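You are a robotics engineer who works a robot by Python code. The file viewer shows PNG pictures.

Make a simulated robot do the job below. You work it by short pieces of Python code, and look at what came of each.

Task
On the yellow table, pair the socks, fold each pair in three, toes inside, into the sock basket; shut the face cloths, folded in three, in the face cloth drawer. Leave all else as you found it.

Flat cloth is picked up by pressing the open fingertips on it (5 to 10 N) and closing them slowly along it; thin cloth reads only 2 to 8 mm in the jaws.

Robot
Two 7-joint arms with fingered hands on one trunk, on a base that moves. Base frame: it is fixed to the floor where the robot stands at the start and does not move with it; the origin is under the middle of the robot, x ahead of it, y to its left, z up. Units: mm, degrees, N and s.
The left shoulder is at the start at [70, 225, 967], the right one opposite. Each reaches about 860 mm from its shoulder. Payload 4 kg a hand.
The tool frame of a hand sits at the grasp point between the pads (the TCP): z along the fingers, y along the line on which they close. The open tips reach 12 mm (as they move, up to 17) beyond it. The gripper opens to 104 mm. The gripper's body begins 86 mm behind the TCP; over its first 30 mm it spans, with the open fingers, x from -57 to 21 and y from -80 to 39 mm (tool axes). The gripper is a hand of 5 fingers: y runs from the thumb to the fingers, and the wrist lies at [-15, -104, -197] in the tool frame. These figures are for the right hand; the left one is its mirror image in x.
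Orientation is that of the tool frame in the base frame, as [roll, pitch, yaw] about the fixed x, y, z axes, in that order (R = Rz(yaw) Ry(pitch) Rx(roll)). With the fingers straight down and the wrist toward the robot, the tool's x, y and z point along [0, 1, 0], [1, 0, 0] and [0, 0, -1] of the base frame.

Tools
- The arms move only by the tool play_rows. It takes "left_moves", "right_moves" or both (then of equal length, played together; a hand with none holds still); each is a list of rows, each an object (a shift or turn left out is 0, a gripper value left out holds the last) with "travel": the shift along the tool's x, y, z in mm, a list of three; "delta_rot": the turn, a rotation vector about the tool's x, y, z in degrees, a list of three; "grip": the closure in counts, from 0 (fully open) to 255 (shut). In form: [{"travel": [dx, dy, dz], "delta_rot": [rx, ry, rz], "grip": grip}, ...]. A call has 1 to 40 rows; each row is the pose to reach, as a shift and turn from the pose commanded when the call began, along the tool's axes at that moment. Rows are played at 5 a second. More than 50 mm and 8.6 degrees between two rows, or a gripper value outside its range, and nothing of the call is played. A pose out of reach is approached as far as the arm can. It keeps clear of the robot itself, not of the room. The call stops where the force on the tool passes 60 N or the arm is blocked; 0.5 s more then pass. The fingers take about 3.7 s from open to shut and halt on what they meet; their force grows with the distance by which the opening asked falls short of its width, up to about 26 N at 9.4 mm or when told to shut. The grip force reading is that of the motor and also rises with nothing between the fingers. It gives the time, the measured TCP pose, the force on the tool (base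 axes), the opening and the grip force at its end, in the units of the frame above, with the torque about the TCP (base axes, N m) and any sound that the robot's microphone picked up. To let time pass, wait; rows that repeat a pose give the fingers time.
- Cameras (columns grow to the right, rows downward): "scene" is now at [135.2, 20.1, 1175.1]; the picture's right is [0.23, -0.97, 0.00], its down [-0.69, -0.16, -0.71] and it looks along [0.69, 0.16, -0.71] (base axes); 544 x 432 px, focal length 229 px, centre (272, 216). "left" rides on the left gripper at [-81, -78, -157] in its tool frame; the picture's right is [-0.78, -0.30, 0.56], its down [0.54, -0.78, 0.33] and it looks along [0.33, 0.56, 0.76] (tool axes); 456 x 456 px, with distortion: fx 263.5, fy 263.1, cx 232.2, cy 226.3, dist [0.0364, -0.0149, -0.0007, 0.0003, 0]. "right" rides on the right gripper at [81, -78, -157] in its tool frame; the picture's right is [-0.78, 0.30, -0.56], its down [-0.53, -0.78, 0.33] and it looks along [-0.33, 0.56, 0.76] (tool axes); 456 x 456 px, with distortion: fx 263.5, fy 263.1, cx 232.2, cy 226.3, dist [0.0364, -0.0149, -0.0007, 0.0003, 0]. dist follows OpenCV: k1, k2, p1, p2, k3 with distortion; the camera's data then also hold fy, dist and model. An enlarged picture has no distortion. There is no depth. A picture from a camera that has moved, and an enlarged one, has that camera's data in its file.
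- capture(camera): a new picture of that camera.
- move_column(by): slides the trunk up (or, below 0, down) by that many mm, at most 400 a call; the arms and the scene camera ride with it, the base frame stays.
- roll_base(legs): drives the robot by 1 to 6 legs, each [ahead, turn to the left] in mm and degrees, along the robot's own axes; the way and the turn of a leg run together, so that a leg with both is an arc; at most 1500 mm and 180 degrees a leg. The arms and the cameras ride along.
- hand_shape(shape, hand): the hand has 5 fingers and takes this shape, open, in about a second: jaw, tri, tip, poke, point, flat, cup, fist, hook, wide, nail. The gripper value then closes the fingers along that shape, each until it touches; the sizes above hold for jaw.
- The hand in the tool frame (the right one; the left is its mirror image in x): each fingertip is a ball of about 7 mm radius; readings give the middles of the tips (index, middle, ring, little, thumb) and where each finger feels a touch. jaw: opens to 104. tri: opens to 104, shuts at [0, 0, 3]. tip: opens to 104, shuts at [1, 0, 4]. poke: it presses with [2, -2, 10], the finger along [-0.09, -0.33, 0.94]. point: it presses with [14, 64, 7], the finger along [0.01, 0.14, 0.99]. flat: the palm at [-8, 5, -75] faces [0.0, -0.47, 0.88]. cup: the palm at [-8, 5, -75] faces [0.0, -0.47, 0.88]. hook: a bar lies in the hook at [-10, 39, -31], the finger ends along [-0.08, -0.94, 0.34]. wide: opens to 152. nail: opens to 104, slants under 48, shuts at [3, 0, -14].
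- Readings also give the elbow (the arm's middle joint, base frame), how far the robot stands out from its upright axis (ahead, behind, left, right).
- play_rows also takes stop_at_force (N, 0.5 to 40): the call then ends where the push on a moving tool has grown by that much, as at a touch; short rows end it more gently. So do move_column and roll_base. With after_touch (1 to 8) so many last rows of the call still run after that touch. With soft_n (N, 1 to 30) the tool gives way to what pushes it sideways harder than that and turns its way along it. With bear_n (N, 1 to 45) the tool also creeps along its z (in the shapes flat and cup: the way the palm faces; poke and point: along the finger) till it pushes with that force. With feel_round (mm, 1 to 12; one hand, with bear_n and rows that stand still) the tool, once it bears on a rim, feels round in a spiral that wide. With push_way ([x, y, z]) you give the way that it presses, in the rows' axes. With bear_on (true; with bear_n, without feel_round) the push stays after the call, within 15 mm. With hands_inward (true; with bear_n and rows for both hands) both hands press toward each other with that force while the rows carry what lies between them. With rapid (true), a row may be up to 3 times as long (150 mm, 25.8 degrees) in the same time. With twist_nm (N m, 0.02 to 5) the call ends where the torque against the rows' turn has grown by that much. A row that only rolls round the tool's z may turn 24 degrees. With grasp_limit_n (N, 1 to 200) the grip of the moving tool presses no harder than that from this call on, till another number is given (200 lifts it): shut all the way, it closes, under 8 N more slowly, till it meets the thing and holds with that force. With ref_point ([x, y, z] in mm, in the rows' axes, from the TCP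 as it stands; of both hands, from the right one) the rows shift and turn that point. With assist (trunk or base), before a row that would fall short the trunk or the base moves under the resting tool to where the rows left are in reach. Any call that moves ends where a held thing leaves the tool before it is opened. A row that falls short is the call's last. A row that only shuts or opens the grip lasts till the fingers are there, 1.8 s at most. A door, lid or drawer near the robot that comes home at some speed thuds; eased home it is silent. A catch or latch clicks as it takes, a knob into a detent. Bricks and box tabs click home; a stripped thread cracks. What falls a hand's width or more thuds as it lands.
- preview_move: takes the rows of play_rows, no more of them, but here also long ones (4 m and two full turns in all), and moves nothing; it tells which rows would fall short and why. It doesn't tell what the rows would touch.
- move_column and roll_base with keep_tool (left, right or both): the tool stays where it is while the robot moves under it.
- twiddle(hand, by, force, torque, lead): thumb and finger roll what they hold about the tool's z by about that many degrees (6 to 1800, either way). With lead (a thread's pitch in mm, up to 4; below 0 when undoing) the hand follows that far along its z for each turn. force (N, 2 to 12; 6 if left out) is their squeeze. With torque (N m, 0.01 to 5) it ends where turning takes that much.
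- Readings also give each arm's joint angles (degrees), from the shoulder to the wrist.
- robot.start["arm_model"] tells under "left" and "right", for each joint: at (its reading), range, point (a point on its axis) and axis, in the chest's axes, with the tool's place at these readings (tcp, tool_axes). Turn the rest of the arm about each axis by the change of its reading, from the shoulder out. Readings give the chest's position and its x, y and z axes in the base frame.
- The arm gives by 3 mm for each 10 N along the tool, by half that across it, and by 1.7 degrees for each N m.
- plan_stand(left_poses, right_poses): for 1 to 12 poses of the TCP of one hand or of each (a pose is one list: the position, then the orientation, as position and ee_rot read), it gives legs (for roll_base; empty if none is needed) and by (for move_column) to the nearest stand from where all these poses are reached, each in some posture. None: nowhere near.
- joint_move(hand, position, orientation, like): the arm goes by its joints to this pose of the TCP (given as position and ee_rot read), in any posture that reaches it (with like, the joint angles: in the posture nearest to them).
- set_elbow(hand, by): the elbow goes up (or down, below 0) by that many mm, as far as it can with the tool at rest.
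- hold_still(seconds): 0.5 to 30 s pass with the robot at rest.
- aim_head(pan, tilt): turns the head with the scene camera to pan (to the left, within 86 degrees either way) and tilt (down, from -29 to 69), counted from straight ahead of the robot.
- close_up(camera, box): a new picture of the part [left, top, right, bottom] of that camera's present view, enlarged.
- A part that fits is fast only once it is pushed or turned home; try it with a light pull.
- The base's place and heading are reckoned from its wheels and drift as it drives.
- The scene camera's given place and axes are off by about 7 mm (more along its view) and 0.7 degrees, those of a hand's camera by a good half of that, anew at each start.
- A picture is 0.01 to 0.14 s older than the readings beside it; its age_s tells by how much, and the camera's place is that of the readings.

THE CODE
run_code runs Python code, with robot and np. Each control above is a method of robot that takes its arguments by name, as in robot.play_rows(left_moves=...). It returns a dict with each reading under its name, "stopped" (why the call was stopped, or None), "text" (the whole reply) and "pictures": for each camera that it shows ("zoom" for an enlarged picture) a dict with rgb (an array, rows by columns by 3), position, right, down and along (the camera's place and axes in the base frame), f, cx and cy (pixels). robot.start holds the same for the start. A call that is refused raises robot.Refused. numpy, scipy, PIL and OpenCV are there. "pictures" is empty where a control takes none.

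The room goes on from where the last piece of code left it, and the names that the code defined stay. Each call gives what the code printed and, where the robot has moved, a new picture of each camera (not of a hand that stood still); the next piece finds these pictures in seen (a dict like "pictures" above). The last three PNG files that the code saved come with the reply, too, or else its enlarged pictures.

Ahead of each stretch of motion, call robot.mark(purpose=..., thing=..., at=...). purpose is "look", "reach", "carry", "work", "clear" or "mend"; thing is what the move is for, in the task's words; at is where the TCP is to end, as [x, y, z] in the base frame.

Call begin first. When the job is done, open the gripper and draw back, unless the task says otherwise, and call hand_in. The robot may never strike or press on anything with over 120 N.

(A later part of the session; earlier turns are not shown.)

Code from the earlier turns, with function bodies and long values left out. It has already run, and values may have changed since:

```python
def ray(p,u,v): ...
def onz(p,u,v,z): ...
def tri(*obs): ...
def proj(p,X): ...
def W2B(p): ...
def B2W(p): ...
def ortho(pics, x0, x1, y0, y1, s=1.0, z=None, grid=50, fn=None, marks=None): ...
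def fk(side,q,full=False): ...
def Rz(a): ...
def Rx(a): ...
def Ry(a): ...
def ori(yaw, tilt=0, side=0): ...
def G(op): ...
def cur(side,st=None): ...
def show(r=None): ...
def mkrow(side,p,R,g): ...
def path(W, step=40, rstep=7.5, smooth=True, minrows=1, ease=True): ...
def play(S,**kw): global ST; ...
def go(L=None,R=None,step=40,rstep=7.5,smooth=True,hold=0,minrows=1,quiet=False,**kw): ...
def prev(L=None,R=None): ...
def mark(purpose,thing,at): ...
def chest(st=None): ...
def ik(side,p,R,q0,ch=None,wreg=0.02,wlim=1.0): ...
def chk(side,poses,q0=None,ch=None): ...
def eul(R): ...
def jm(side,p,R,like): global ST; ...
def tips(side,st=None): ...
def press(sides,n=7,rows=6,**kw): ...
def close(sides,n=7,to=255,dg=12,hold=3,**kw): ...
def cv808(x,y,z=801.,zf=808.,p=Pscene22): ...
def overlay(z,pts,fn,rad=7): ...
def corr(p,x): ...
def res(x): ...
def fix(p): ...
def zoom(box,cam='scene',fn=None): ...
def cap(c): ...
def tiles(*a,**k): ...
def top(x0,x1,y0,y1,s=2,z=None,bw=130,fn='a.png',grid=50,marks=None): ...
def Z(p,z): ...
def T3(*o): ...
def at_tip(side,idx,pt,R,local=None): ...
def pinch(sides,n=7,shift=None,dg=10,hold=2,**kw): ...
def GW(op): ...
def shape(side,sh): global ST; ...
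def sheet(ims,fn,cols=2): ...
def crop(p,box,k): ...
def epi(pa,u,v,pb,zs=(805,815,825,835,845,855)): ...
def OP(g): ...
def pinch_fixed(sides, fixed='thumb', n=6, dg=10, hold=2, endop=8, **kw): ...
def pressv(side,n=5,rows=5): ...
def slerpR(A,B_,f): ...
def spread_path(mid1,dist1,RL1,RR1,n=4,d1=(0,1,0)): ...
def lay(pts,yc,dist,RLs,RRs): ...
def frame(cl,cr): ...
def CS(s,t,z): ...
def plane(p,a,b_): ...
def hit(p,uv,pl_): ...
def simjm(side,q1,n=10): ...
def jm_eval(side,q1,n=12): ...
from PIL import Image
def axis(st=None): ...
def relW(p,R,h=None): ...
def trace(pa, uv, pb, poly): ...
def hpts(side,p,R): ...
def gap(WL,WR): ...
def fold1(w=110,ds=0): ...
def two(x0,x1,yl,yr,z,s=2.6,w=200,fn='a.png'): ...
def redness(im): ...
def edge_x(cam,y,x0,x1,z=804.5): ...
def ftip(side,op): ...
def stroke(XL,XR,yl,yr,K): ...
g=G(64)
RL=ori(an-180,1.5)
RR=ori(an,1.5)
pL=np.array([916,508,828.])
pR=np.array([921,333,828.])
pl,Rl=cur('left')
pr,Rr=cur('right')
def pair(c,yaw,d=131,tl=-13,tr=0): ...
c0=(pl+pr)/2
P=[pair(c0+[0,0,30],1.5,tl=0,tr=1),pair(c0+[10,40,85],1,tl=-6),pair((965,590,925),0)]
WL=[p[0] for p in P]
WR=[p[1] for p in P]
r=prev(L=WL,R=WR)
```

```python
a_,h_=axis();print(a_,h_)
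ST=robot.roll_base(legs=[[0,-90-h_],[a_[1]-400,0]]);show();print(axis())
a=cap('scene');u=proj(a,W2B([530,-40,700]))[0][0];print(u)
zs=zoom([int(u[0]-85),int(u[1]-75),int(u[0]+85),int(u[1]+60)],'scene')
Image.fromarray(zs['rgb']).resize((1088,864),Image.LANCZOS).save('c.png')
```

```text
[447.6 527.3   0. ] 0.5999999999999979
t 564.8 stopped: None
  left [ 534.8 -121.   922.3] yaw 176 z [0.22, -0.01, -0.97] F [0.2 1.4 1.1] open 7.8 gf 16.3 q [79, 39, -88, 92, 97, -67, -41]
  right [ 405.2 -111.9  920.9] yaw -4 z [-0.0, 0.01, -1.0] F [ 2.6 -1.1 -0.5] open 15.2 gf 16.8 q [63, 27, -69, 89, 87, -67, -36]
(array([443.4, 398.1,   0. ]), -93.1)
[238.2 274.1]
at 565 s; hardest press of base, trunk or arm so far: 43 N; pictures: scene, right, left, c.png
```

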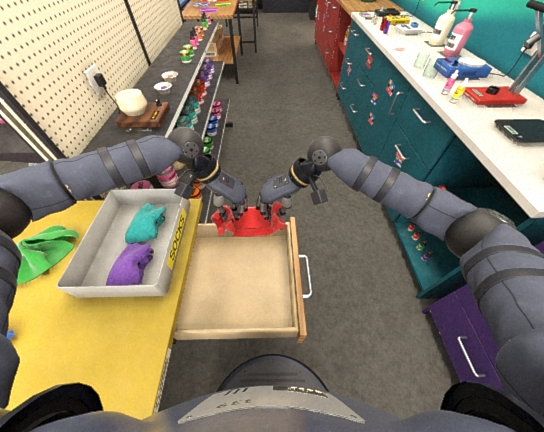

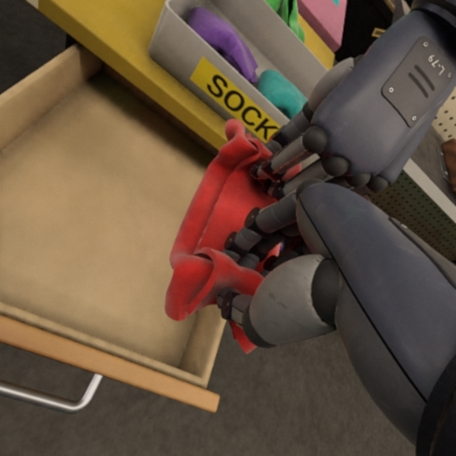

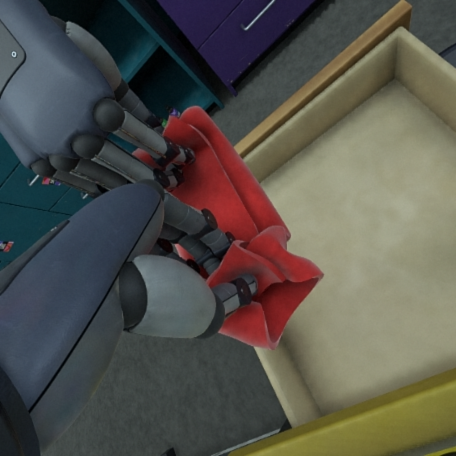

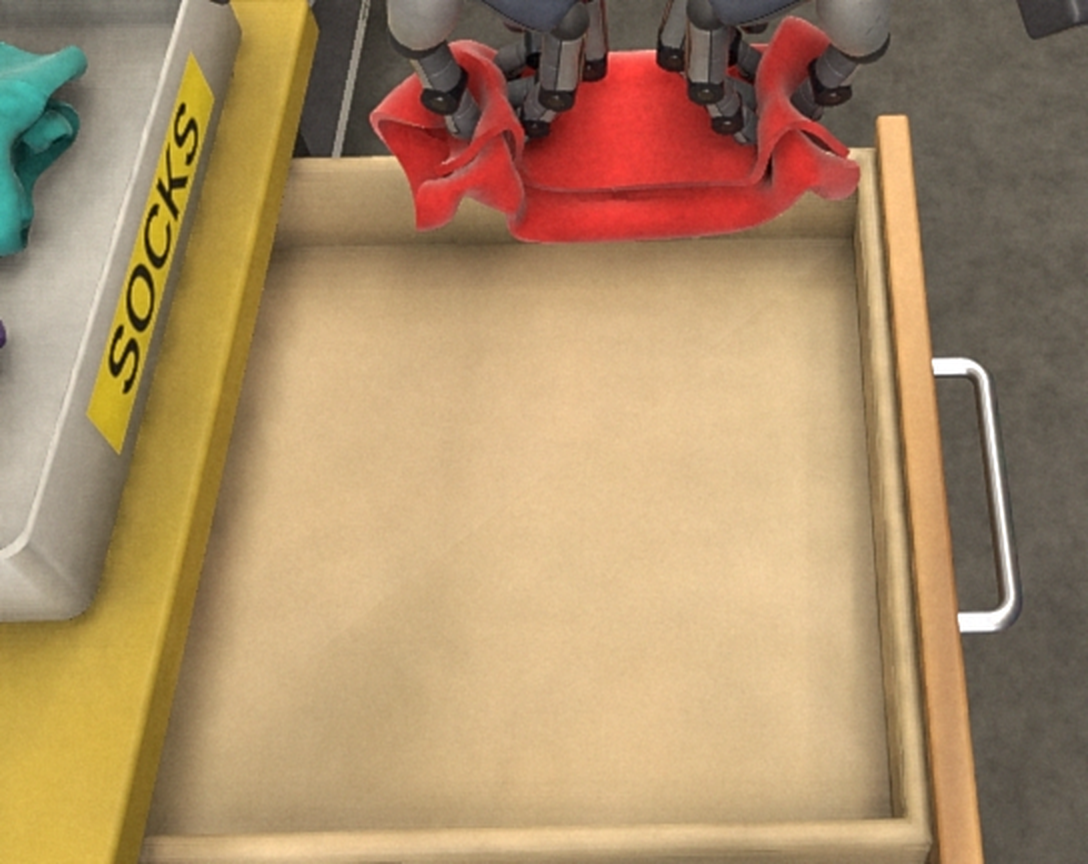

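```python
np.set_printoptions(precision=1,suppress=True)
sl,sr=seen['left'],seen['right']
for uv in [(272,246),(853,240),(893,815)]: print('floor',B2W(onz(zs,uv[0]/2,uv[1]/2,683)))
for uv in [(292,170),(862,163),(908,818),(145,835)]: print('top',B2W(onz(zs,uv[0]/2,uv[1]/2,750)))
print('table edge',[B2W(onz(zs,u/2,v/2,801)) for u,v in [(300,30),(105,860)]])
T3((zs,893/2,815/2),(sl,395,77))
print('L floor',[B2W(onz(sl,u,v,683)) for u,v in [(395,77),(456,135),(272,188),(322,415),(285,345)]])
print('R floor',[B2W(onz(sr,u,v,683)) for u,v in [(183,366),(198,315),(104,66),(0,150)]])
T3((zs,853/2,240/2),(sr,183,366))
```

```text
floor [ 700.5 -206.6  683. ]
floor [ 353.1 -189.8  683. ]
floor [365.2 127.8 683. ]
top [ 672.5 -212.8  750. ]
top [ 350.3 -198.1  750. ]
top [365.2 143.5 750. ]
top [686.7 131.1 750. ]
table edge [array([ 663.3, -272.8,  801. ]), array([681.2, 150.7, 801. ])]
[370.6 132.7 691.9] [5.4, 5.4]
L floor [array([371. , 139.1, 683. ]), array([489.3, 131.5, 683. ]), array([385.8, -91.2, 683. ]), array([ 698.6, -215.3,  683. ]), array([ 603.3, -212. ,  683. ])]
R floor [array([ 355.1, -205.4,  683. ]), array([ 427.4, -203.5,  683. ]), array([761. , 117.8, 683. ]), array([522.1, 131.7, 683. ])]
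[ 353.  -217.6  646.5] [5.5, 5.5]
at 565 s; hardest press of base, trunk or arm so far: 43 N; pictures: none, as the robot has not moved
```

```python
YD=-92.7;slot=np.array([508,-141,704.])
P=[pair(slot+[-8,5,150],YD),pair(slot+[0,0,60],YD),pair(slot+[0,0,12],YD)]
WL=[p[0] for p in P];WR=[p[1] for p in P]
mark('carry','folded red face cloth',slot)
r=go(L=WL,R=WR,step=30)
if not ST['stopped'] and 'out of reach' not in ST['text']:
    a_,b_=pair(slot,YD)
    r=go(L=[a_],R=[b_],step=7,stop_at_force=7)
    zs=zoom([175,195,315,306],'scene',fn='c.png')
```

```text
t 567.2 stopped: None
  left [ 573.3 -144.4  715.4] yaw 177 z [0.22, -0.01, -0.97] F [-1.6  1.4  1.6] open 7.7 gf 15.5 q [59, 31, -90, 65, 95, -52, -63]
  right [ 442.5 -138.2  715. ] yaw -3 z [-0.0, 0.0, -1.0] F [2.2 1.4 1. ] open 14.3 gf 15.8 q [50, 9, -72, 53, 87, -53, -64]
t 568.1 stopped: None
  left [ 572.7 -144.6  704.7] yaw 177 z [0.22, -0.01, -0.97] F [1.1 0.8 2.1] open 7.7 gf 15.7 q [58, 30, -89, 63, 95, -52, -65]
  right [ 443.3 -138.   704.4] yaw -3 z [0.0, -0.01, -1.0] F [1.9 0.3 1.7] open 14.2 gf 15.6 q [49, 8, -72, 50, 87, -52, -67]
at 568 s; hardest press of base, trunk or arm so far: 43 N; pictures: scene, right, left, c.png
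```

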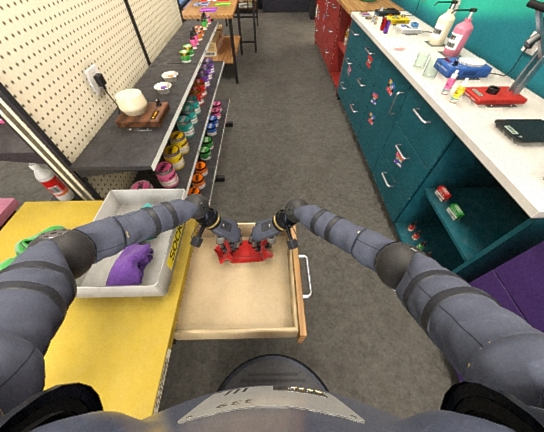

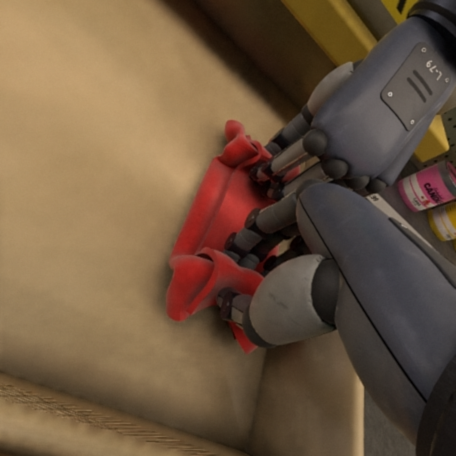

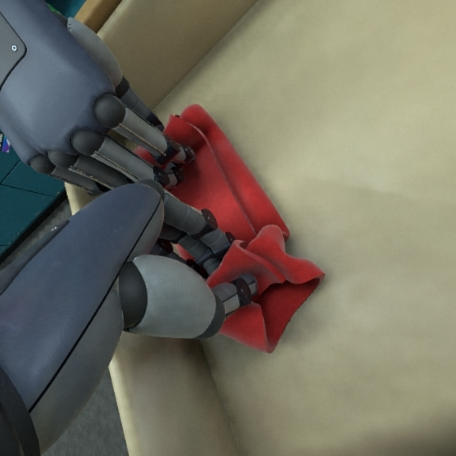

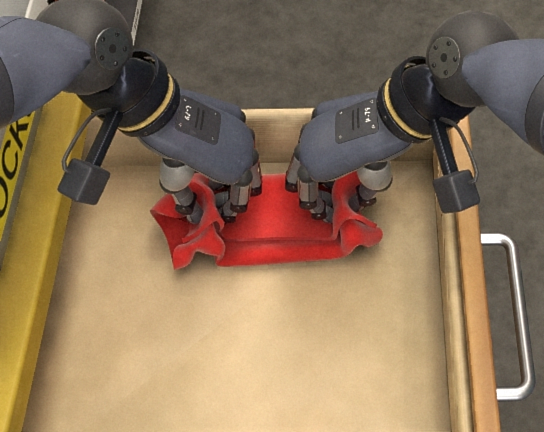

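```python
pl,Rl=cur('left');pr,Rr=cur('right');u=Rz(YD)@[0,1,0]
mark('clear','folded red face cloth',slot+[0,0,40])
WL=[(pl+u*2,Rl,G(14)),(pl+u*21+[0,0,3],ori(YD-90,-15),G(54)),(pl+u*20+[0,0,30],ori(YD-90,-15),G(54))]
WR=[(pr,Rr,G(16)),(pr-u*19-[0,0,1],ori(YD+90,0),G(54)),(pr-u*17+[0,0,30],ori(YD+90,-2),G(54))]
r=go(L=WL,R=WR,step=12,smooth=False,stop_at_force=14)
zs=zoom([185,205,305,300],'scene');Image.fromarray(zs['rgb']).resize((1088,864),Image.LANCZOS).save('c.png')
```

```text
t 572.7 stopped: None
  left [ 594.2 -145.2  733.7] yaw 177 z [0.27, -0.01, -0.96] F [-0.5  1.1  0.9] open 53.0 gf 0.1 q [62, 34, -91, 70, 94, -54, -60]
  right [ 424.7 -137.7  734.3] yaw -3 z [-0.03, 0.0, -1.0] F [0.2 0.2 0.3] open 52.2 gf 0.0 q [51, 13, -72, 59, 84, -55, -59]
at 573 s; hardest press of base, trunk or arm so far: 43 N; pictures: scene, right, left, c.png
```

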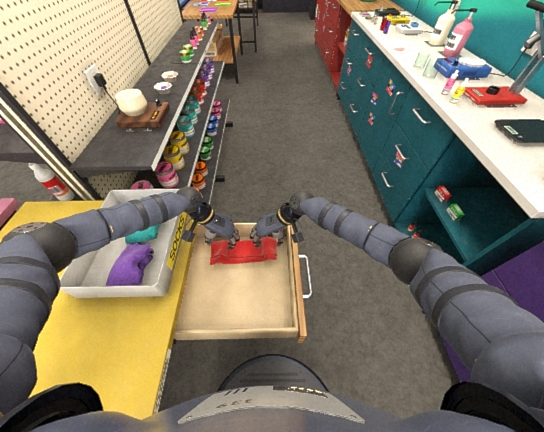

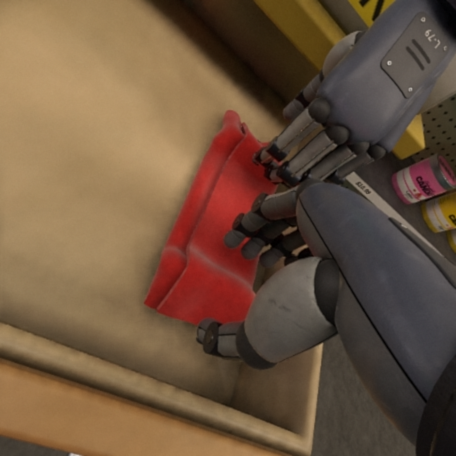

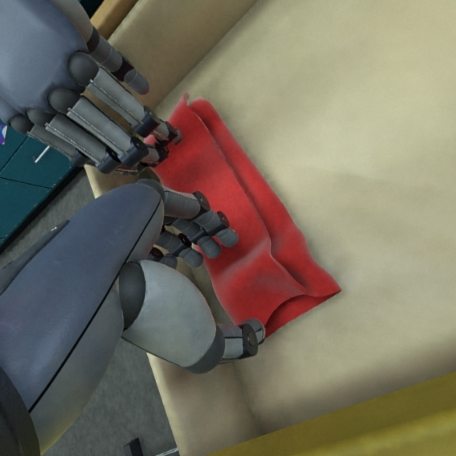

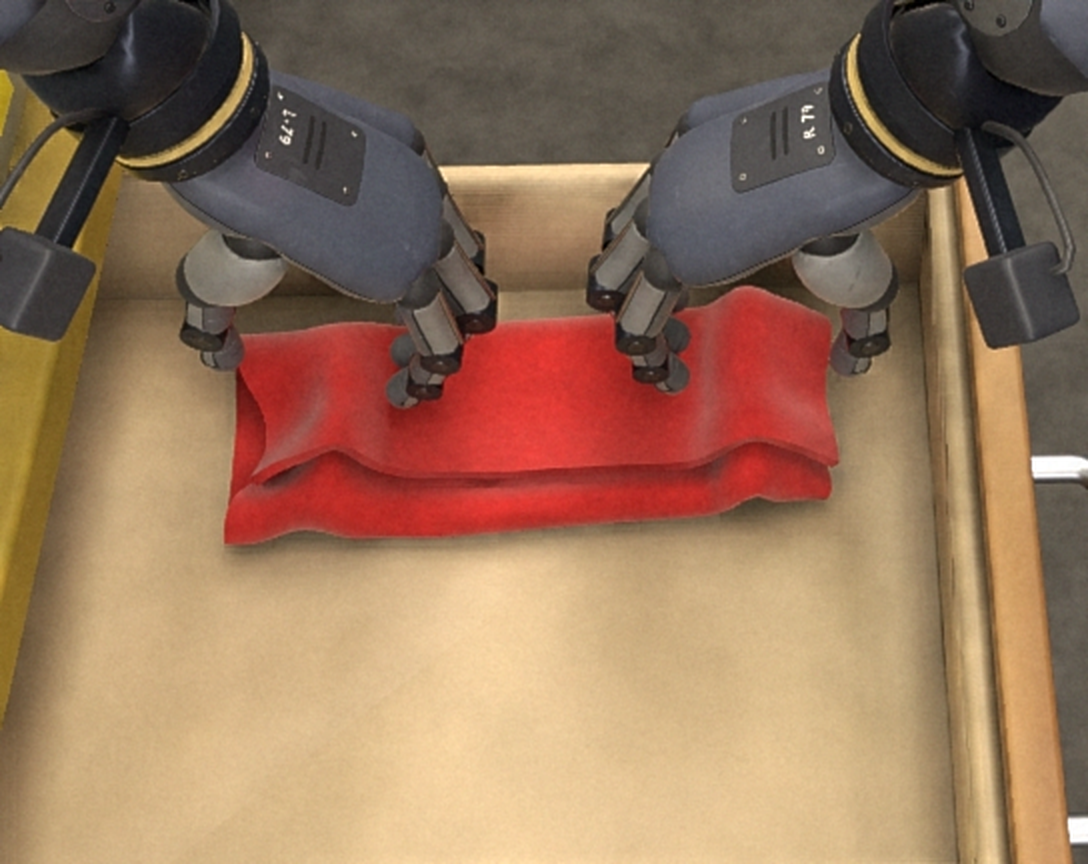

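```python
sl,sr=cap('left'),cap('right')
hl=T3((zs,335/2,450/2),(sl,270,245));hr=T3((zs,755/2,440/2),(sr,188,247))
for uv in [(225,543),(238,337),(832,497),(830,320),(520,535),(520,320)]: print(B2W(onz(zs,uv[0]/2,uv[1]/2,692)))
print(tips('left'),tips('right'))
```

```text
[ 586.9 -115.4  709.4] [2.7, 2.7]
[427.5 -98.5 731.5] [3.2, 3.2]
[631.1 -84.6 692. ]
[ 635.7 -177.2  692. ]
[397.  -90.1 692. ]
[ 392.1 -170.7  692. ]
[518.  -81.2 692. ]
[ 520.  -178.4  692. ]
[[ 562.6 -138.2  719.7]
 [ 561.6 -154.3  720.9]
 [ 560.4 -172.3  723.8]
 [ 553.2 -186.7  736.3]
 [ 628.4 -147.8  740.1]] [[ 457.6 -133.2  729. ]
 [ 458.7 -150.4  729. ]
 [ 457.5 -166.3  732.8]
 [ 459.1 -181.8  745. ]
 [ 389.5 -135.4  732.7]]
at 573 s; hardest press of base, trunk or arm so far: 43 N; pictures: none, as the robot has not moved
```

```python
RL=ori(YD-90,-15);RR=ori(YD+90,-4);g=G(18)
pL=np.array([603,-131,712.]);pR=np.array([412,-124,710.])
mark('work','folded red face cloth',(pL+pR)/2)
r=go(L=[(pL+[-3,0,20],RL,G(26)),(pL,RL,g),(pL+[3,0,-5],RL,g)],R=[(pR+[4,0,22],RR,G(26)),(pR,RR,g),(pR+[-3,0,-6],RR,g)],step=12,stop_at_force=10)
pl,_=cur('left');pr,_=cur('right')
S={'left':[(pl+u*d,RL,g) for d in (0,1,3,6,9,11)],'right':[(pr-u*d,RR,g) for d in (0,1,4,8,12,15)]}
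r=play(S,bear_n=2.5);show(r)
pl,_=cur('left');pr,_=cur('right')
mark('clear','folded red face cloth',(520,-100,930))
r=go(L=[(pl+[-2,0,25],RL),(pl+[-20,10,110],RL)],R=[(pr+[0,0,25],RR),(pr+[0,10,110],RR)],step=30)
zs=zoom([185,205,305,300],'scene');Image.fromarray(zs['rgb']).resize((1088,864),Image.LANCZOS).save('c.png')
```

```text
t 575.6 stopped: None
  left [ 605.1 -130.7  707.8] yaw 177 z [0.26, -0.01, -0.97] F [ 0.2 -0.9  3.1] open 17.3 gf 0.0 q [58, 35, -91, 69, 93, -51, -63]
  right [ 409.4 -123.9  704.3] yaw -3 z [-0.06, 0.0, -1.0] F [2.1 0.9 1.6] open 15.4 gf 3.1 q [49, 14, -74, 58, 84, -53, -61]
t 577.4 stopped: None
  left [ 616.7 -130.9  707.7] yaw 177 z [0.26, -0.01, -0.97] F [1.5 0.4 1.3] open 17.3 gf 0.2 q [58, 36, -90, 69, 94, -51, -64]
  right [ 394.9 -122.9  703.7] yaw -3 z [-0.07, 0.0, -1.0] F [3.7 1.1 2. ] open 9.4 gf 0.4 q [49, 16, -74, 60, 84, -53, -61]
  > right_touch: [-, -, -, -, [2.2, -42.4, -49.7]]
t 578.3 stopped: stopped in row 3 (right hand): the held thing left the tool; the commanded pose is now the measured one
  left [ 609.  -128.7  764.8] yaw 177 z [0.26, -0.02, -0.96] F [0.9 0.1 1.7] open 17.2 gf 0.1 q [63, 40, -90, 79, 91, -56, -57]
  right [ 393.7 -120.4  760. ] yaw -3 z [-0.07, 0.0, -1.0] F [-1.   1.2  0.9] open 15.7 gf 0.0 q [52, 21, -74, 71, 82, -58, -52]
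  > stopped in row 3 (right hand): the held thing left the tool; the commanded pose is now the measured one
at 578 s; hardest press of base, trunk or arm so far: 43 N; pictures: scene, right, left, c.png
```

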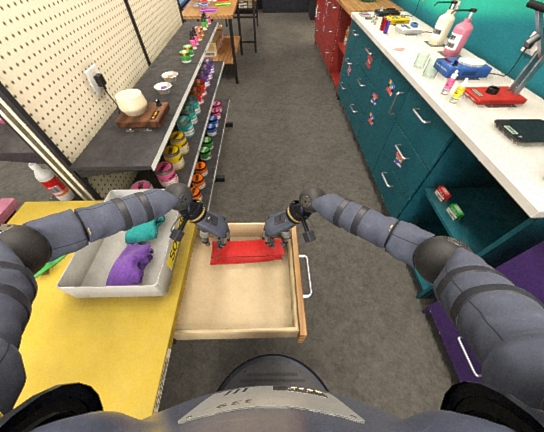

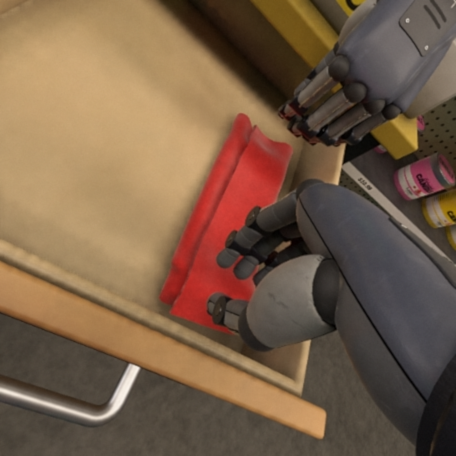

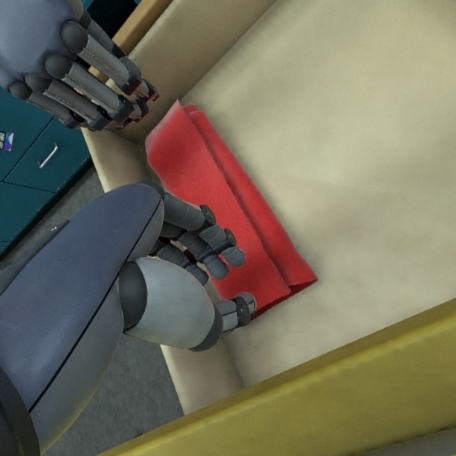

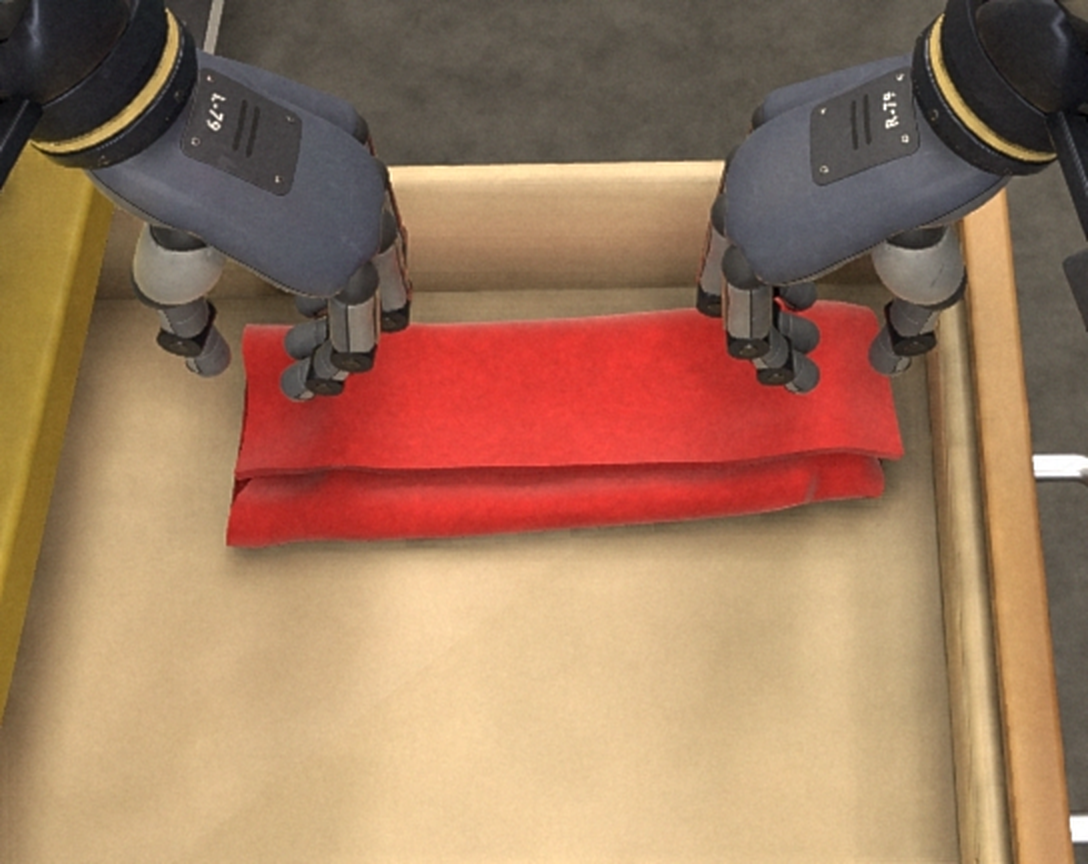

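```python
a_,h_=axis()
def rel(x,y,z,R,h=None):
    a,h0=axis();h=h0 if h is None else h
    return Z(a+Rz(h)@[x,y,0],z),Rz(h)@R
pl,Rl=cur('left');pr,Rr=cur('right')
fL=rel(520,130,1010,ori(-12,18,-15));fR=rel(560,-260,975,ori(0,20))
WL=[(pl+[-15,5,90],Rl,G(24)),(pl+[-35,5,180],slerpR(Rl,fL[1],.3),G(34)),(*fL,G(44))]
WR=[(pr+[-15,0,90],Rr,G(24)),(Z((pr+fR[0])/2,930),slerpR(Rr,fR[1],.4),G(34)),(*fR,G(44))]
gap(WL,WR);r=prev(L=WL,R=WR)
if 'every row' in r['text']:
    mark('clear','folded red face cloth',fR[0])
    go(L=WL,R=WR,step=40,rstep=8)
    zs=zoom([175,205,315,345],'scene',fn='c.png')
    mark('reach','blue face cloth',(1010,140,975))
    ST=robot.roll_base(legs=[[0,90]]);show();print(axis())
```

```text
gap,dist [(106, 214), (105, 213), (109, 216), (125, 225), (148, 242), (175, 261), (202, 282), (225, 299), (245, 312), (265, 325), (284, 338), (291, 349), (285, 361), (277, 371), (270, 381), (261, 390), (257, 394)]
every row is in reach
left fingertips at the last pose, as now bent (base frame): [[551.0, 46.0, 1012.0], [568.0, 45.0, 1008.0], [585.0, 46.0, 1008.0], [603.0, 48.0, 1016.0], [555.0, 77.0, 1002.0]]
right fingertips at the last pose, as now bent (base frame): [[205.0, -101.0, 977.0], [189.0, -106.0, 977.0], [173.0, -109.0, 980.0], [158.0, -111.0, 992.0], [190.0, -73.0, 966.0]]
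t 582.1 stopped: None
  left [ 545.6 -129.  1009.7] yaw -110 z [-0.33, -0.22, -0.92] F [ 1.3  0.6 -0.1] open 41.9 gf 0.0 q [63, 60, -71, 128, 34, -52, 70]
  right [ 153.6 -147.6  975.3] yaw -93 z [-0.02, -0.34, -0.94] F [-0.4  1.   0. ] open 43.5 gf 0.1 q [39, 60, -47, 122, 21, -64, 59]
t 586.3 stopped: None
  left [ 971.7  508.3 1009.6] yaw -19 z [0.23, -0.33, -0.92] F [-0.  -0.4  1.4] open 41.9 gf 0.0 q [62, 60, -71, 128, 34, -52, 70]
  right [994.7 116.7 974.8] yaw -3 z [0.34, -0.01, -0.94] F [-1.3 -0.2  1.1] open 43.5 gf 0.1 q [39, 60, -47, 122, 21, -64, 59]
(array([444.5, 401.4,   0. ]), -2.8000000000000007)
at 586 s; hardest press of base, trunk or arm so far: 43 N; pictures: scene, right, left, c.png
```

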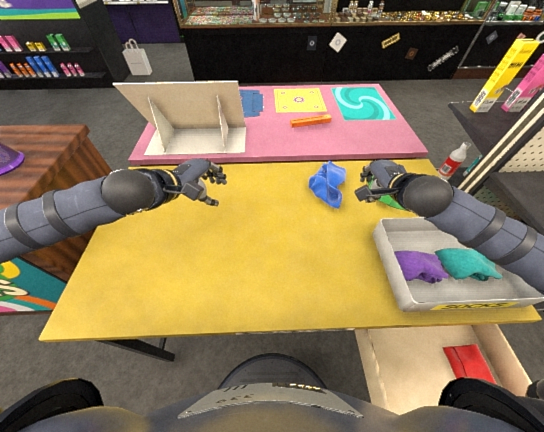

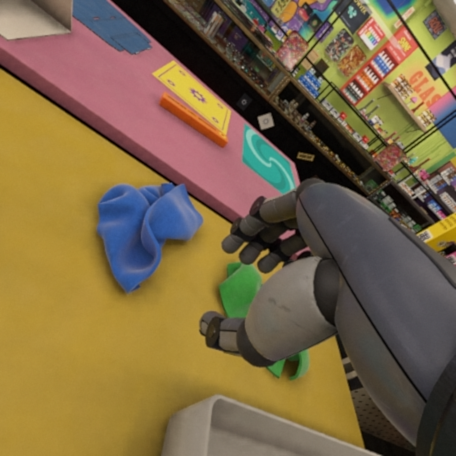

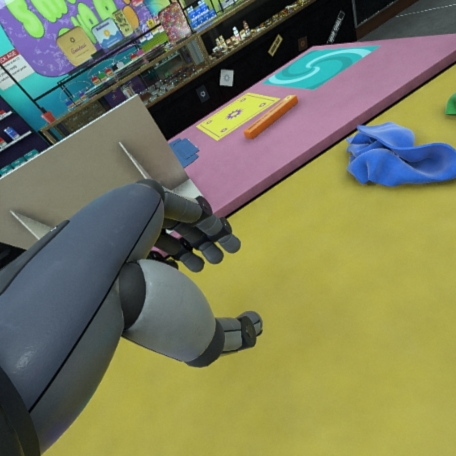

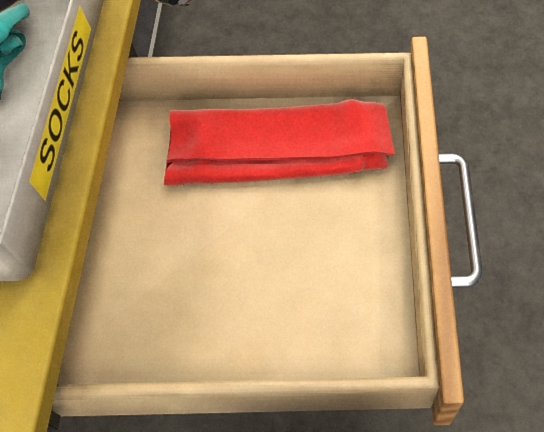

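```python
a=cap('scene')
print('table near edge',[B2W(onz(a,u,v,801)) for u,v in [(40,336),(300,328),(540,319)]],'far',[B2W(onz(a,u,v,801)) for u,v in [(130,167),(428,160)]])
zs=zoom([298,155,358,215],'scene');zr=zoom([85,170,215,300],'right');zl=zoom([336,95,456,215],'left')
def big(z,fn,k=2): Image.fromarray(z['rgb']).resize((z['rgb'].shape[1]*k,z['rgb'].shape[0]*k),Image.LANCZOS).save(fn)
big(zs,'a.png');big(zr,'b.png');big(zl,'c.png')
```

```text
table near edge [array([700.9, 957.1, 801. ]), array([688. , 317.7, 801. ]), array([ 679.5, -293.9,  801. ])] far [array([1332.2,  946.6,  801. ]), array([1312.5, -304.2,  801. ])]
at 586 s; hardest press of base, trunk or arm so far: 43 N; pictures: a.png, b.png, c.png
```

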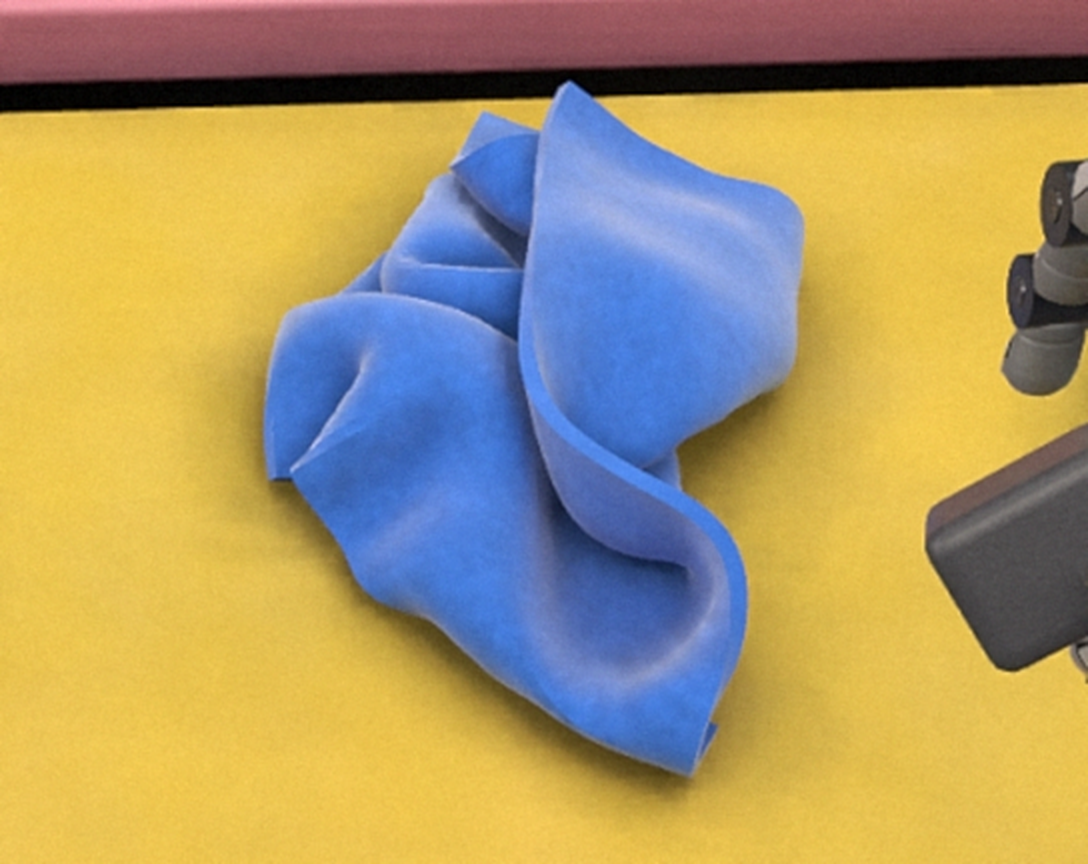

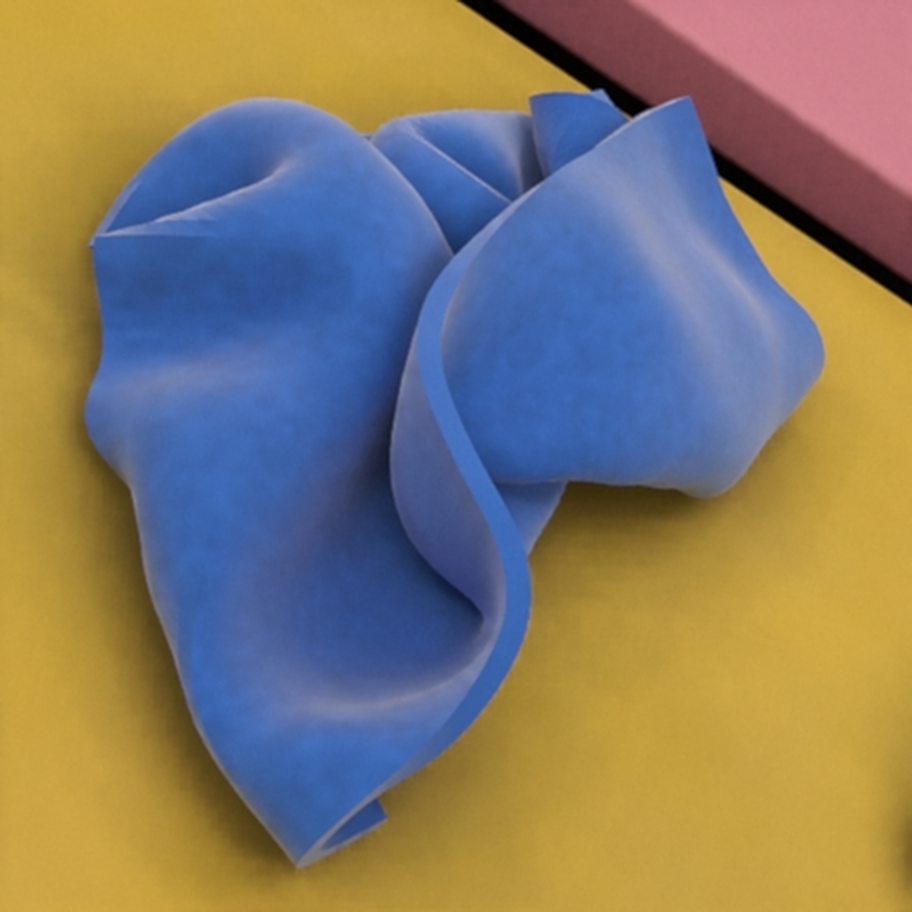

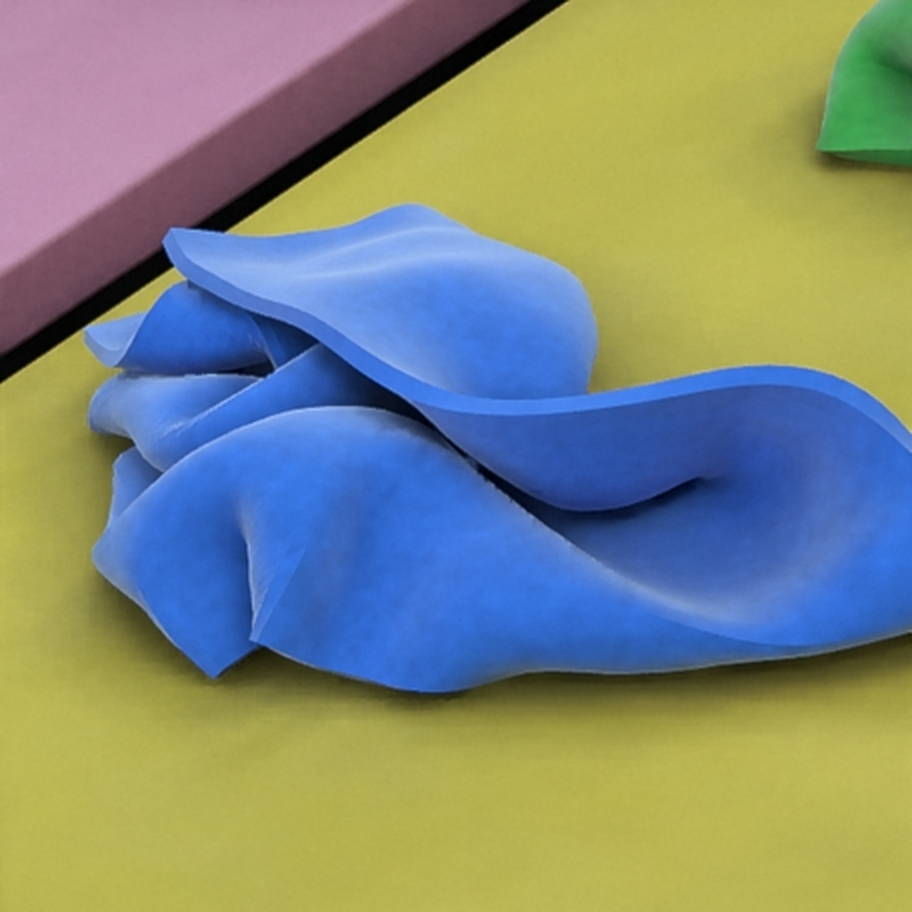

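```python
h=lambda *p:[(a/2,b/2) for a,b in p]
print('far corner');T3((zs,284,41),(zr,345,49),(zl,85,116.5))
print('tip');T3((zs,693/2,775/2),(zr,300/2,866/2));print('corner');T3((zs,716/2,726/2),(zr,386/2,818/2))
polyS=h((693,775),(705,725),(722,680),(737,640),(741,595),(730,550),(700,512),(650,480),(590,445),(545,405),(527,360))
for uv in h((330,832),(385,790),(440,745),(485,690),(512,630),(514,570),(490,505),(450,425),(430,340)):
    print('edge',trace(zr,uv,zs,polyS)[:2])
polyF=h((693,775),(640,755),(570,725),(500,685),(430,620),(365,595))
for uv in h((250,805),(195,725),(150,580)):
    print('fold',trace(zr,uv,zs,polyF)[:2])
print('dimple');T3((zs,688/2,568/2),(zr,483/2,615/2),(zl,703/2,480/2))
```

```text
far corner
[1264.3  136.9  851.1] [2.4, 4.3, 1.9]
tip
[1036.7  149.8  836.2] [0.2, 0.2]
corner
[1052.9  139.8  833.6] [0.6, 0.6]
edge (0.0, array([1041.4,  148.3,  840.1]))
edge (0.0, array([1055.1,  141.9,  836.1]))
edge (0.0, array([1062.3,  138. ,  843.3]))
edge (0.2, array([1063.4,  138.5,  859.2]))
edge (0.2, array([1066.8,  140.9,  870.8]))
edge (0.0, array([1066.7,  147.3,  883.3]))
edge (0.0, array([1058.9,  158.5,  901.1]))
edge (0.0, array([1064.5,  168.9,  905.5]))
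edge (0.0, array([1098.3,  173.8,  886.3]))
fold (0.0, array([1040.8,  160.7,  838.7]))
fold (0.0, array([1049.4,  173.1,  838.6]))
fold (0.2, array([1078.9,  188.6,  826.9]))
dimple
[1119.9  129.6  814.4] [2.6, 3.4, 1.7]
at 586 s; hardest press of base, trunk or arm so far: 43 N; pictures: none, as the robot has not moved
```

```python
polyL=h((912,443),(870,405),(820,382),(770,375),(700,382),(620,397),(540,407),(460,403),(400,378),(330,335),(250,297),(180,255))
for uv in h((385,790),(440,745),(485,690),(512,630),(514,570),(490,505),(450,425),(430,340),(445,275),(520,205)):
    print('edge',np.array(uv)*2,trace(zr,uv,zl,polyL))
for z in (803,808,813): print(z,'tip',B2W(onz(zr,150,433,z)),B2W(onz(zs,693/2,775/2,z)),'corner',B2W(onz(zr,193,409,z)),B2W(onz(zs,358,363,z)))
```

```text
edge [385. 790.] (19.8, array([1062.3,  142.8,  843.3]), array([456. , 221.5]))
edge [440. 745.] (10.0, array([1070.8,  136.5,  840.4]), array([456. , 221.5]))
edge [485. 690.] (0.2, array([1077.5,  133.8,  841.7]), array([453.8, 219.5]))
edge [512. 630.] (0.0, array([1086.1,  134.9,  848.7]), array([430.7, 200.5]))
edge [514. 570.] (0.0, array([1092.7,  139.8,  854.9]), array([405.7, 190.4]))
edge [490. 505.] (0.0, array([1098.7,  149. ,  859.8]), array([374.1, 188.6]))
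edge [450. 425.] (0.0, array([1109.8,  160.9,  860.9]), array([325.2, 195.7]))
edge [430. 340.] (0.0, array([1129.9,  169.7,  857.2]), array([264.5, 203.2]))
edge [445. 275.] (0.0, array([1148.6,  172.3,  856.3]), array([221.7, 198.1]))
edge [520. 205.] (0.2, array([1178.7,  165.4,  856.3]), array([177.1, 174.9]))
803 tip [1057.7  142.9  803. ] [1063.8  136.3  803. ] corner [1073.5  132.1  803. ] [1079.1  127.1  803. ]
808 tip [1054.5  143.9  808. ] [1059.8  138.3  808. ] corner [1070.   133.3  808. ] [1074.9  129.2  808. ]
813 tip [1051.3  144.9  813. ] [1055.7  140.4  813. ] corner [1066.5  134.5  813. ] [1070.8  131.3  813. ]
at 586 s; hardest press of base, trunk or arm so far: 43 N; pictures: none, as the robot has not moved
```

```python
for uv in h((300,866),(250,805),(195,725),(150,580),(128,485),(86,410),(97,240)): print(np.array(uv)*2,B2W(onz(zr,*uv,808)))
for uv in h((912,632),(780,655),(620,672),(520,675),(440,692),(255,645),(215,678)): print('L',np.array(uv)*2,B2W(onz(zl,*uv,805)))
pl_=cap('left');pr_=cap('right')
ortho(zr,1020,1200,90,270,s=4.5,grid=20,z=810,fn='a.png')
zl2=zoom([406,130,456,195],'left');big(zl2,'b.png')
```

```text
[300. 866.] [1054.5  143.9  808. ]
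[250. 805.] [1061.1  155.6  808. ]
[195. 725.] [1070.7  169.5  808. ]
[150. 580.] [1093.4  187.6  808. ]
[128. 485.] [1110.   199.1  808. ]
[ 86. 410.] [1121.  212.  808.]
[ 97. 240.] [1160.4  227.9  808. ]
L [912. 632.] [1065.7  144.1  805. ]
L [780. 655.] [1079.6  161.3  805. ]
L [620. 672.] [1099.8  180.4  805. ]
L [520. 675.] [1114.8  191.   805. ]
L [440. 692.] [1123.9  203.7  805. ]
L [255. 645.] [1168.6  211.5  805. ]
L [215. 678.] [1167.3  225.2  805. ]
at 586 s; hardest press of base, trunk or arm so far: 43 N; pictures: a.png, b.png
```

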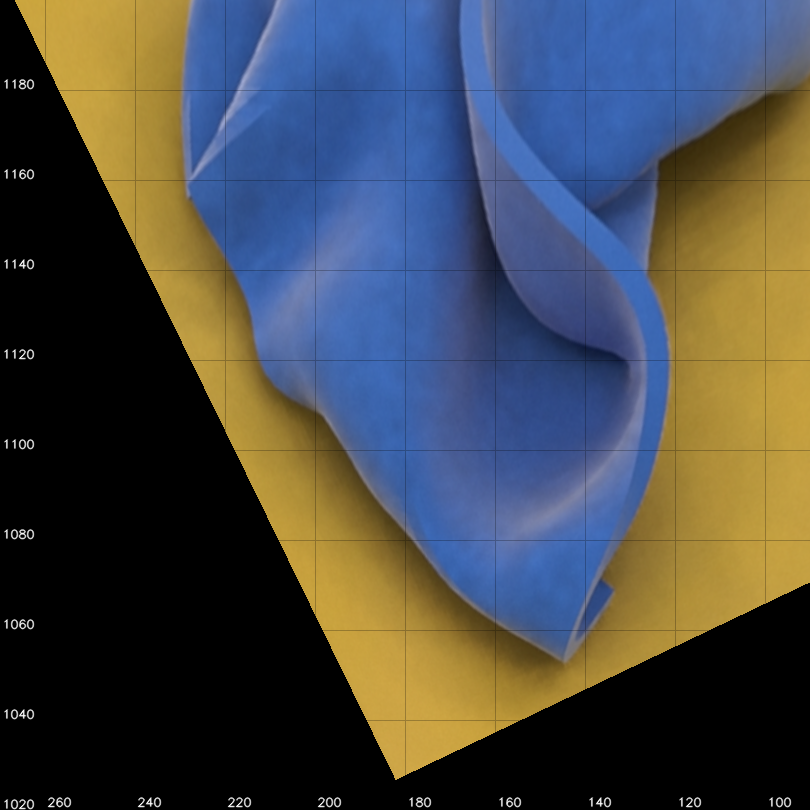

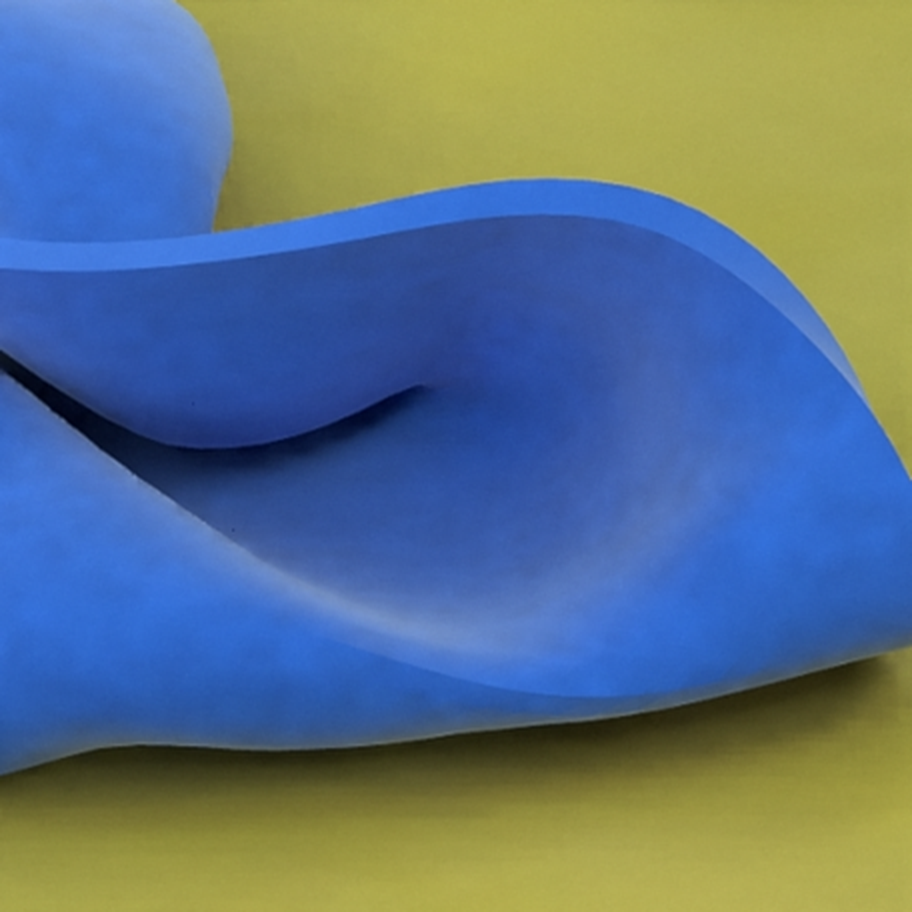

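```python
RR=ori(-46,24,4);gp=np.array([1106.5,145.5,845.]);g=G(32)
WR=[(gp-60*RR[:,2],RR,g),(gp,RR,g)]
chk('right',[w[:2] for w in WR]);r=prev(R=WR)
if 'every row' in r['text']:
    mark('reach','blue face cloth',gp)
    go(R=WR,step=28)
    z1=zoom([140,190,320,370],'right');z1l=zoom([336,95,456,215],'left')
    sheet([z1['rgb'],z1l['rgb']],'a.png')
```

```text
right [1087.  160.  900.] q [ 45  23 -56  89 -13 -94  87] err 0.0 margin 21 elbow [ 725.   49. 1003.]
right [1106.  146.  845.] q [ 43  21 -57  78 -15 -84  91] err 0.0 margin 31 elbow [721.  59. 995.]
every row is in reach
right fingertips at the last pose, as now bent (base frame): [[1021.0, 502.0, 854.0], [1014.0, 486.0, 853.0], [1006.0, 471.0, 854.0], [996.0, 459.0, 866.0], [970.0, 520.0, 830.0]]
t 588.6 stopped: None
  left [ 971.7  508.  1009.6] yaw -19 z [0.23, -0.33, -0.92] F [ 0.  -0.8 -0.2] open 41.9 gf 0.1 q [62, 60, -71, 128, 34, -52, 70]
  right [1105.9  144.8  845.2] yaw -44 z [0.33, -0.25, -0.91] F [-1.9  0.8  1.3] open 30.9 gf 0.0 q [42, 20, -55, 78, -17, -84, 89]
at 589 s; hardest press of base, trunk or arm so far: 43 N; pictures: scene, right, a.png
```

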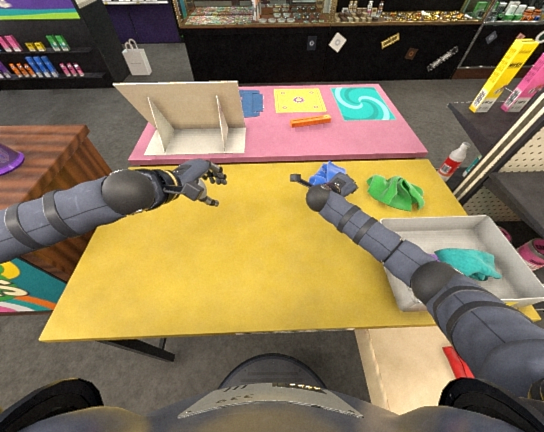

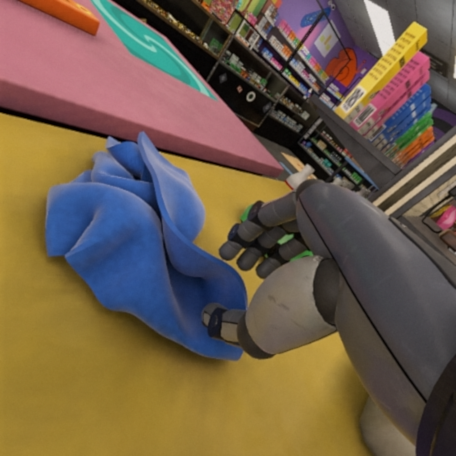

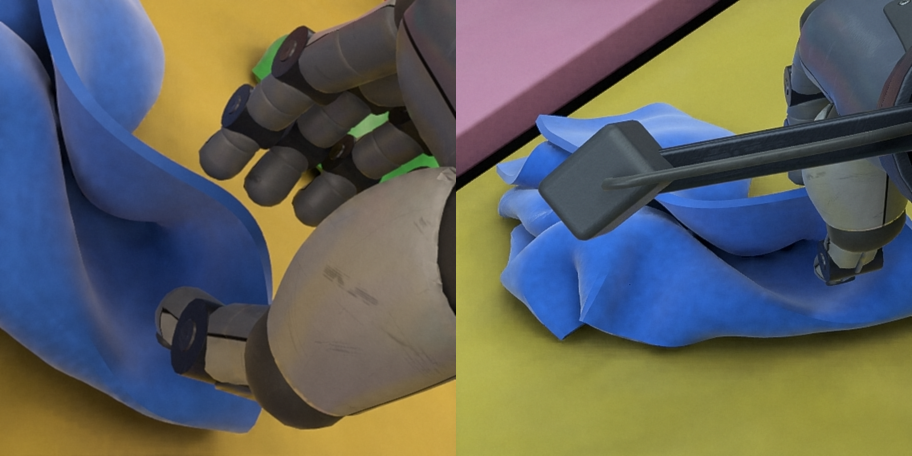

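```python
close(['right'],n=0,grasp_limit_n=14,dg=14,hold=1)
pr,Rr=cur('right');pl,Rl=cur('left')
fR=rel(655,-75,1268,ori(-18,28));fL=rel(572,62,1150,ori(44,0,-72))
WR=[(pr+[0,10,70],Rr),(Z(pr+[0,70,0],1080),slerpR(Rr,fR[1],.6)),fR]
WL=[(pl+(fL[0]-pl)*.15+[0,15,0],slerpR(Rl,fL[1],.15)),(pl+(fL[0]-pl)*.55+[10,35,0],slerpR(Rl,fL[1],.6)),fL]
gap(WL,WR);r=prev(L=WL,R=WR)
if 'every row' in r['text'] and ST['right_opening']>3:
    mark('carry','blue face cloth',fR[0])
    go(L=WL,R=WR,step=36,hold=4)
    a=cap('scene');u=proj(a,W2B(fR[0]-[0,0,150]))[0][0]
    zs=zoom([int(u[0]-60),max(0,int(u[1]-75)),int(u[0]+60),int(u[1]+75)],'scene');big(zs,'a.png')
```

```text
t 592.5 stopped: None
  left [ 971.8  508.  1009.6] yaw -19 z [0.23, -0.33, -0.92] F [ 0.  -0.5 -0.4] open 41.9 gf 0.0 q [62, 60, -71, 128, 34, -52, 70]
  right [1106.3  145.8  844.6] yaw -44 z [0.33, -0.25, -0.91] F [-1.7  0.4  1.6] open 4.5 gf 14.1 q [42, 20, -55, 78, -17, -84, 89]
gap,dist [(193, 414), (187, 401), (177, 386), (165, 367), (154, 346), (145, 324), (141, 305), (141, 286), (142, 265), (131, 243), (117, 223), (108, 206), (107, 199)]
every row is in reach
left fingertips at the last pose, as now bent (base frame): [[832.0, 775.0, 1154.0], [828.0, 777.0, 1138.0], [821.0, 781.0, 1123.0], [807.0, 791.0, 1113.0], [801.0, 725.0, 1149.0]]
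right fingertips at the last pose, as now bent (base frame): [[945.0, 650.0, 1270.0], [942.0, 634.0, 1270.0], [937.0, 616.0, 1271.0], [932.0, 602.0, 1282.0], [930.0, 644.0, 1266.0]]
t 596.2 stopped: None
  left [1018.6  435.4 1150. ] yaw 41 z [0.62, -0.72, -0.31] F [-0.7 -1.8 -0.8] open 41.9 gf 0.0 q [52, 34, -52, 129, 4, -83, 136]
  right [1096.   293.8 1268.8] yaw -21 z [0.44, -0.16, -0.88] F [-1.5  0.6  0.7] open 4.3 gf 13.7 q [82, 7, -46, 89, 6, -109, 51]
at 597 s; hardest press of base, trunk or arm so far: 43 N; pictures: scene, right, left, a.png
```

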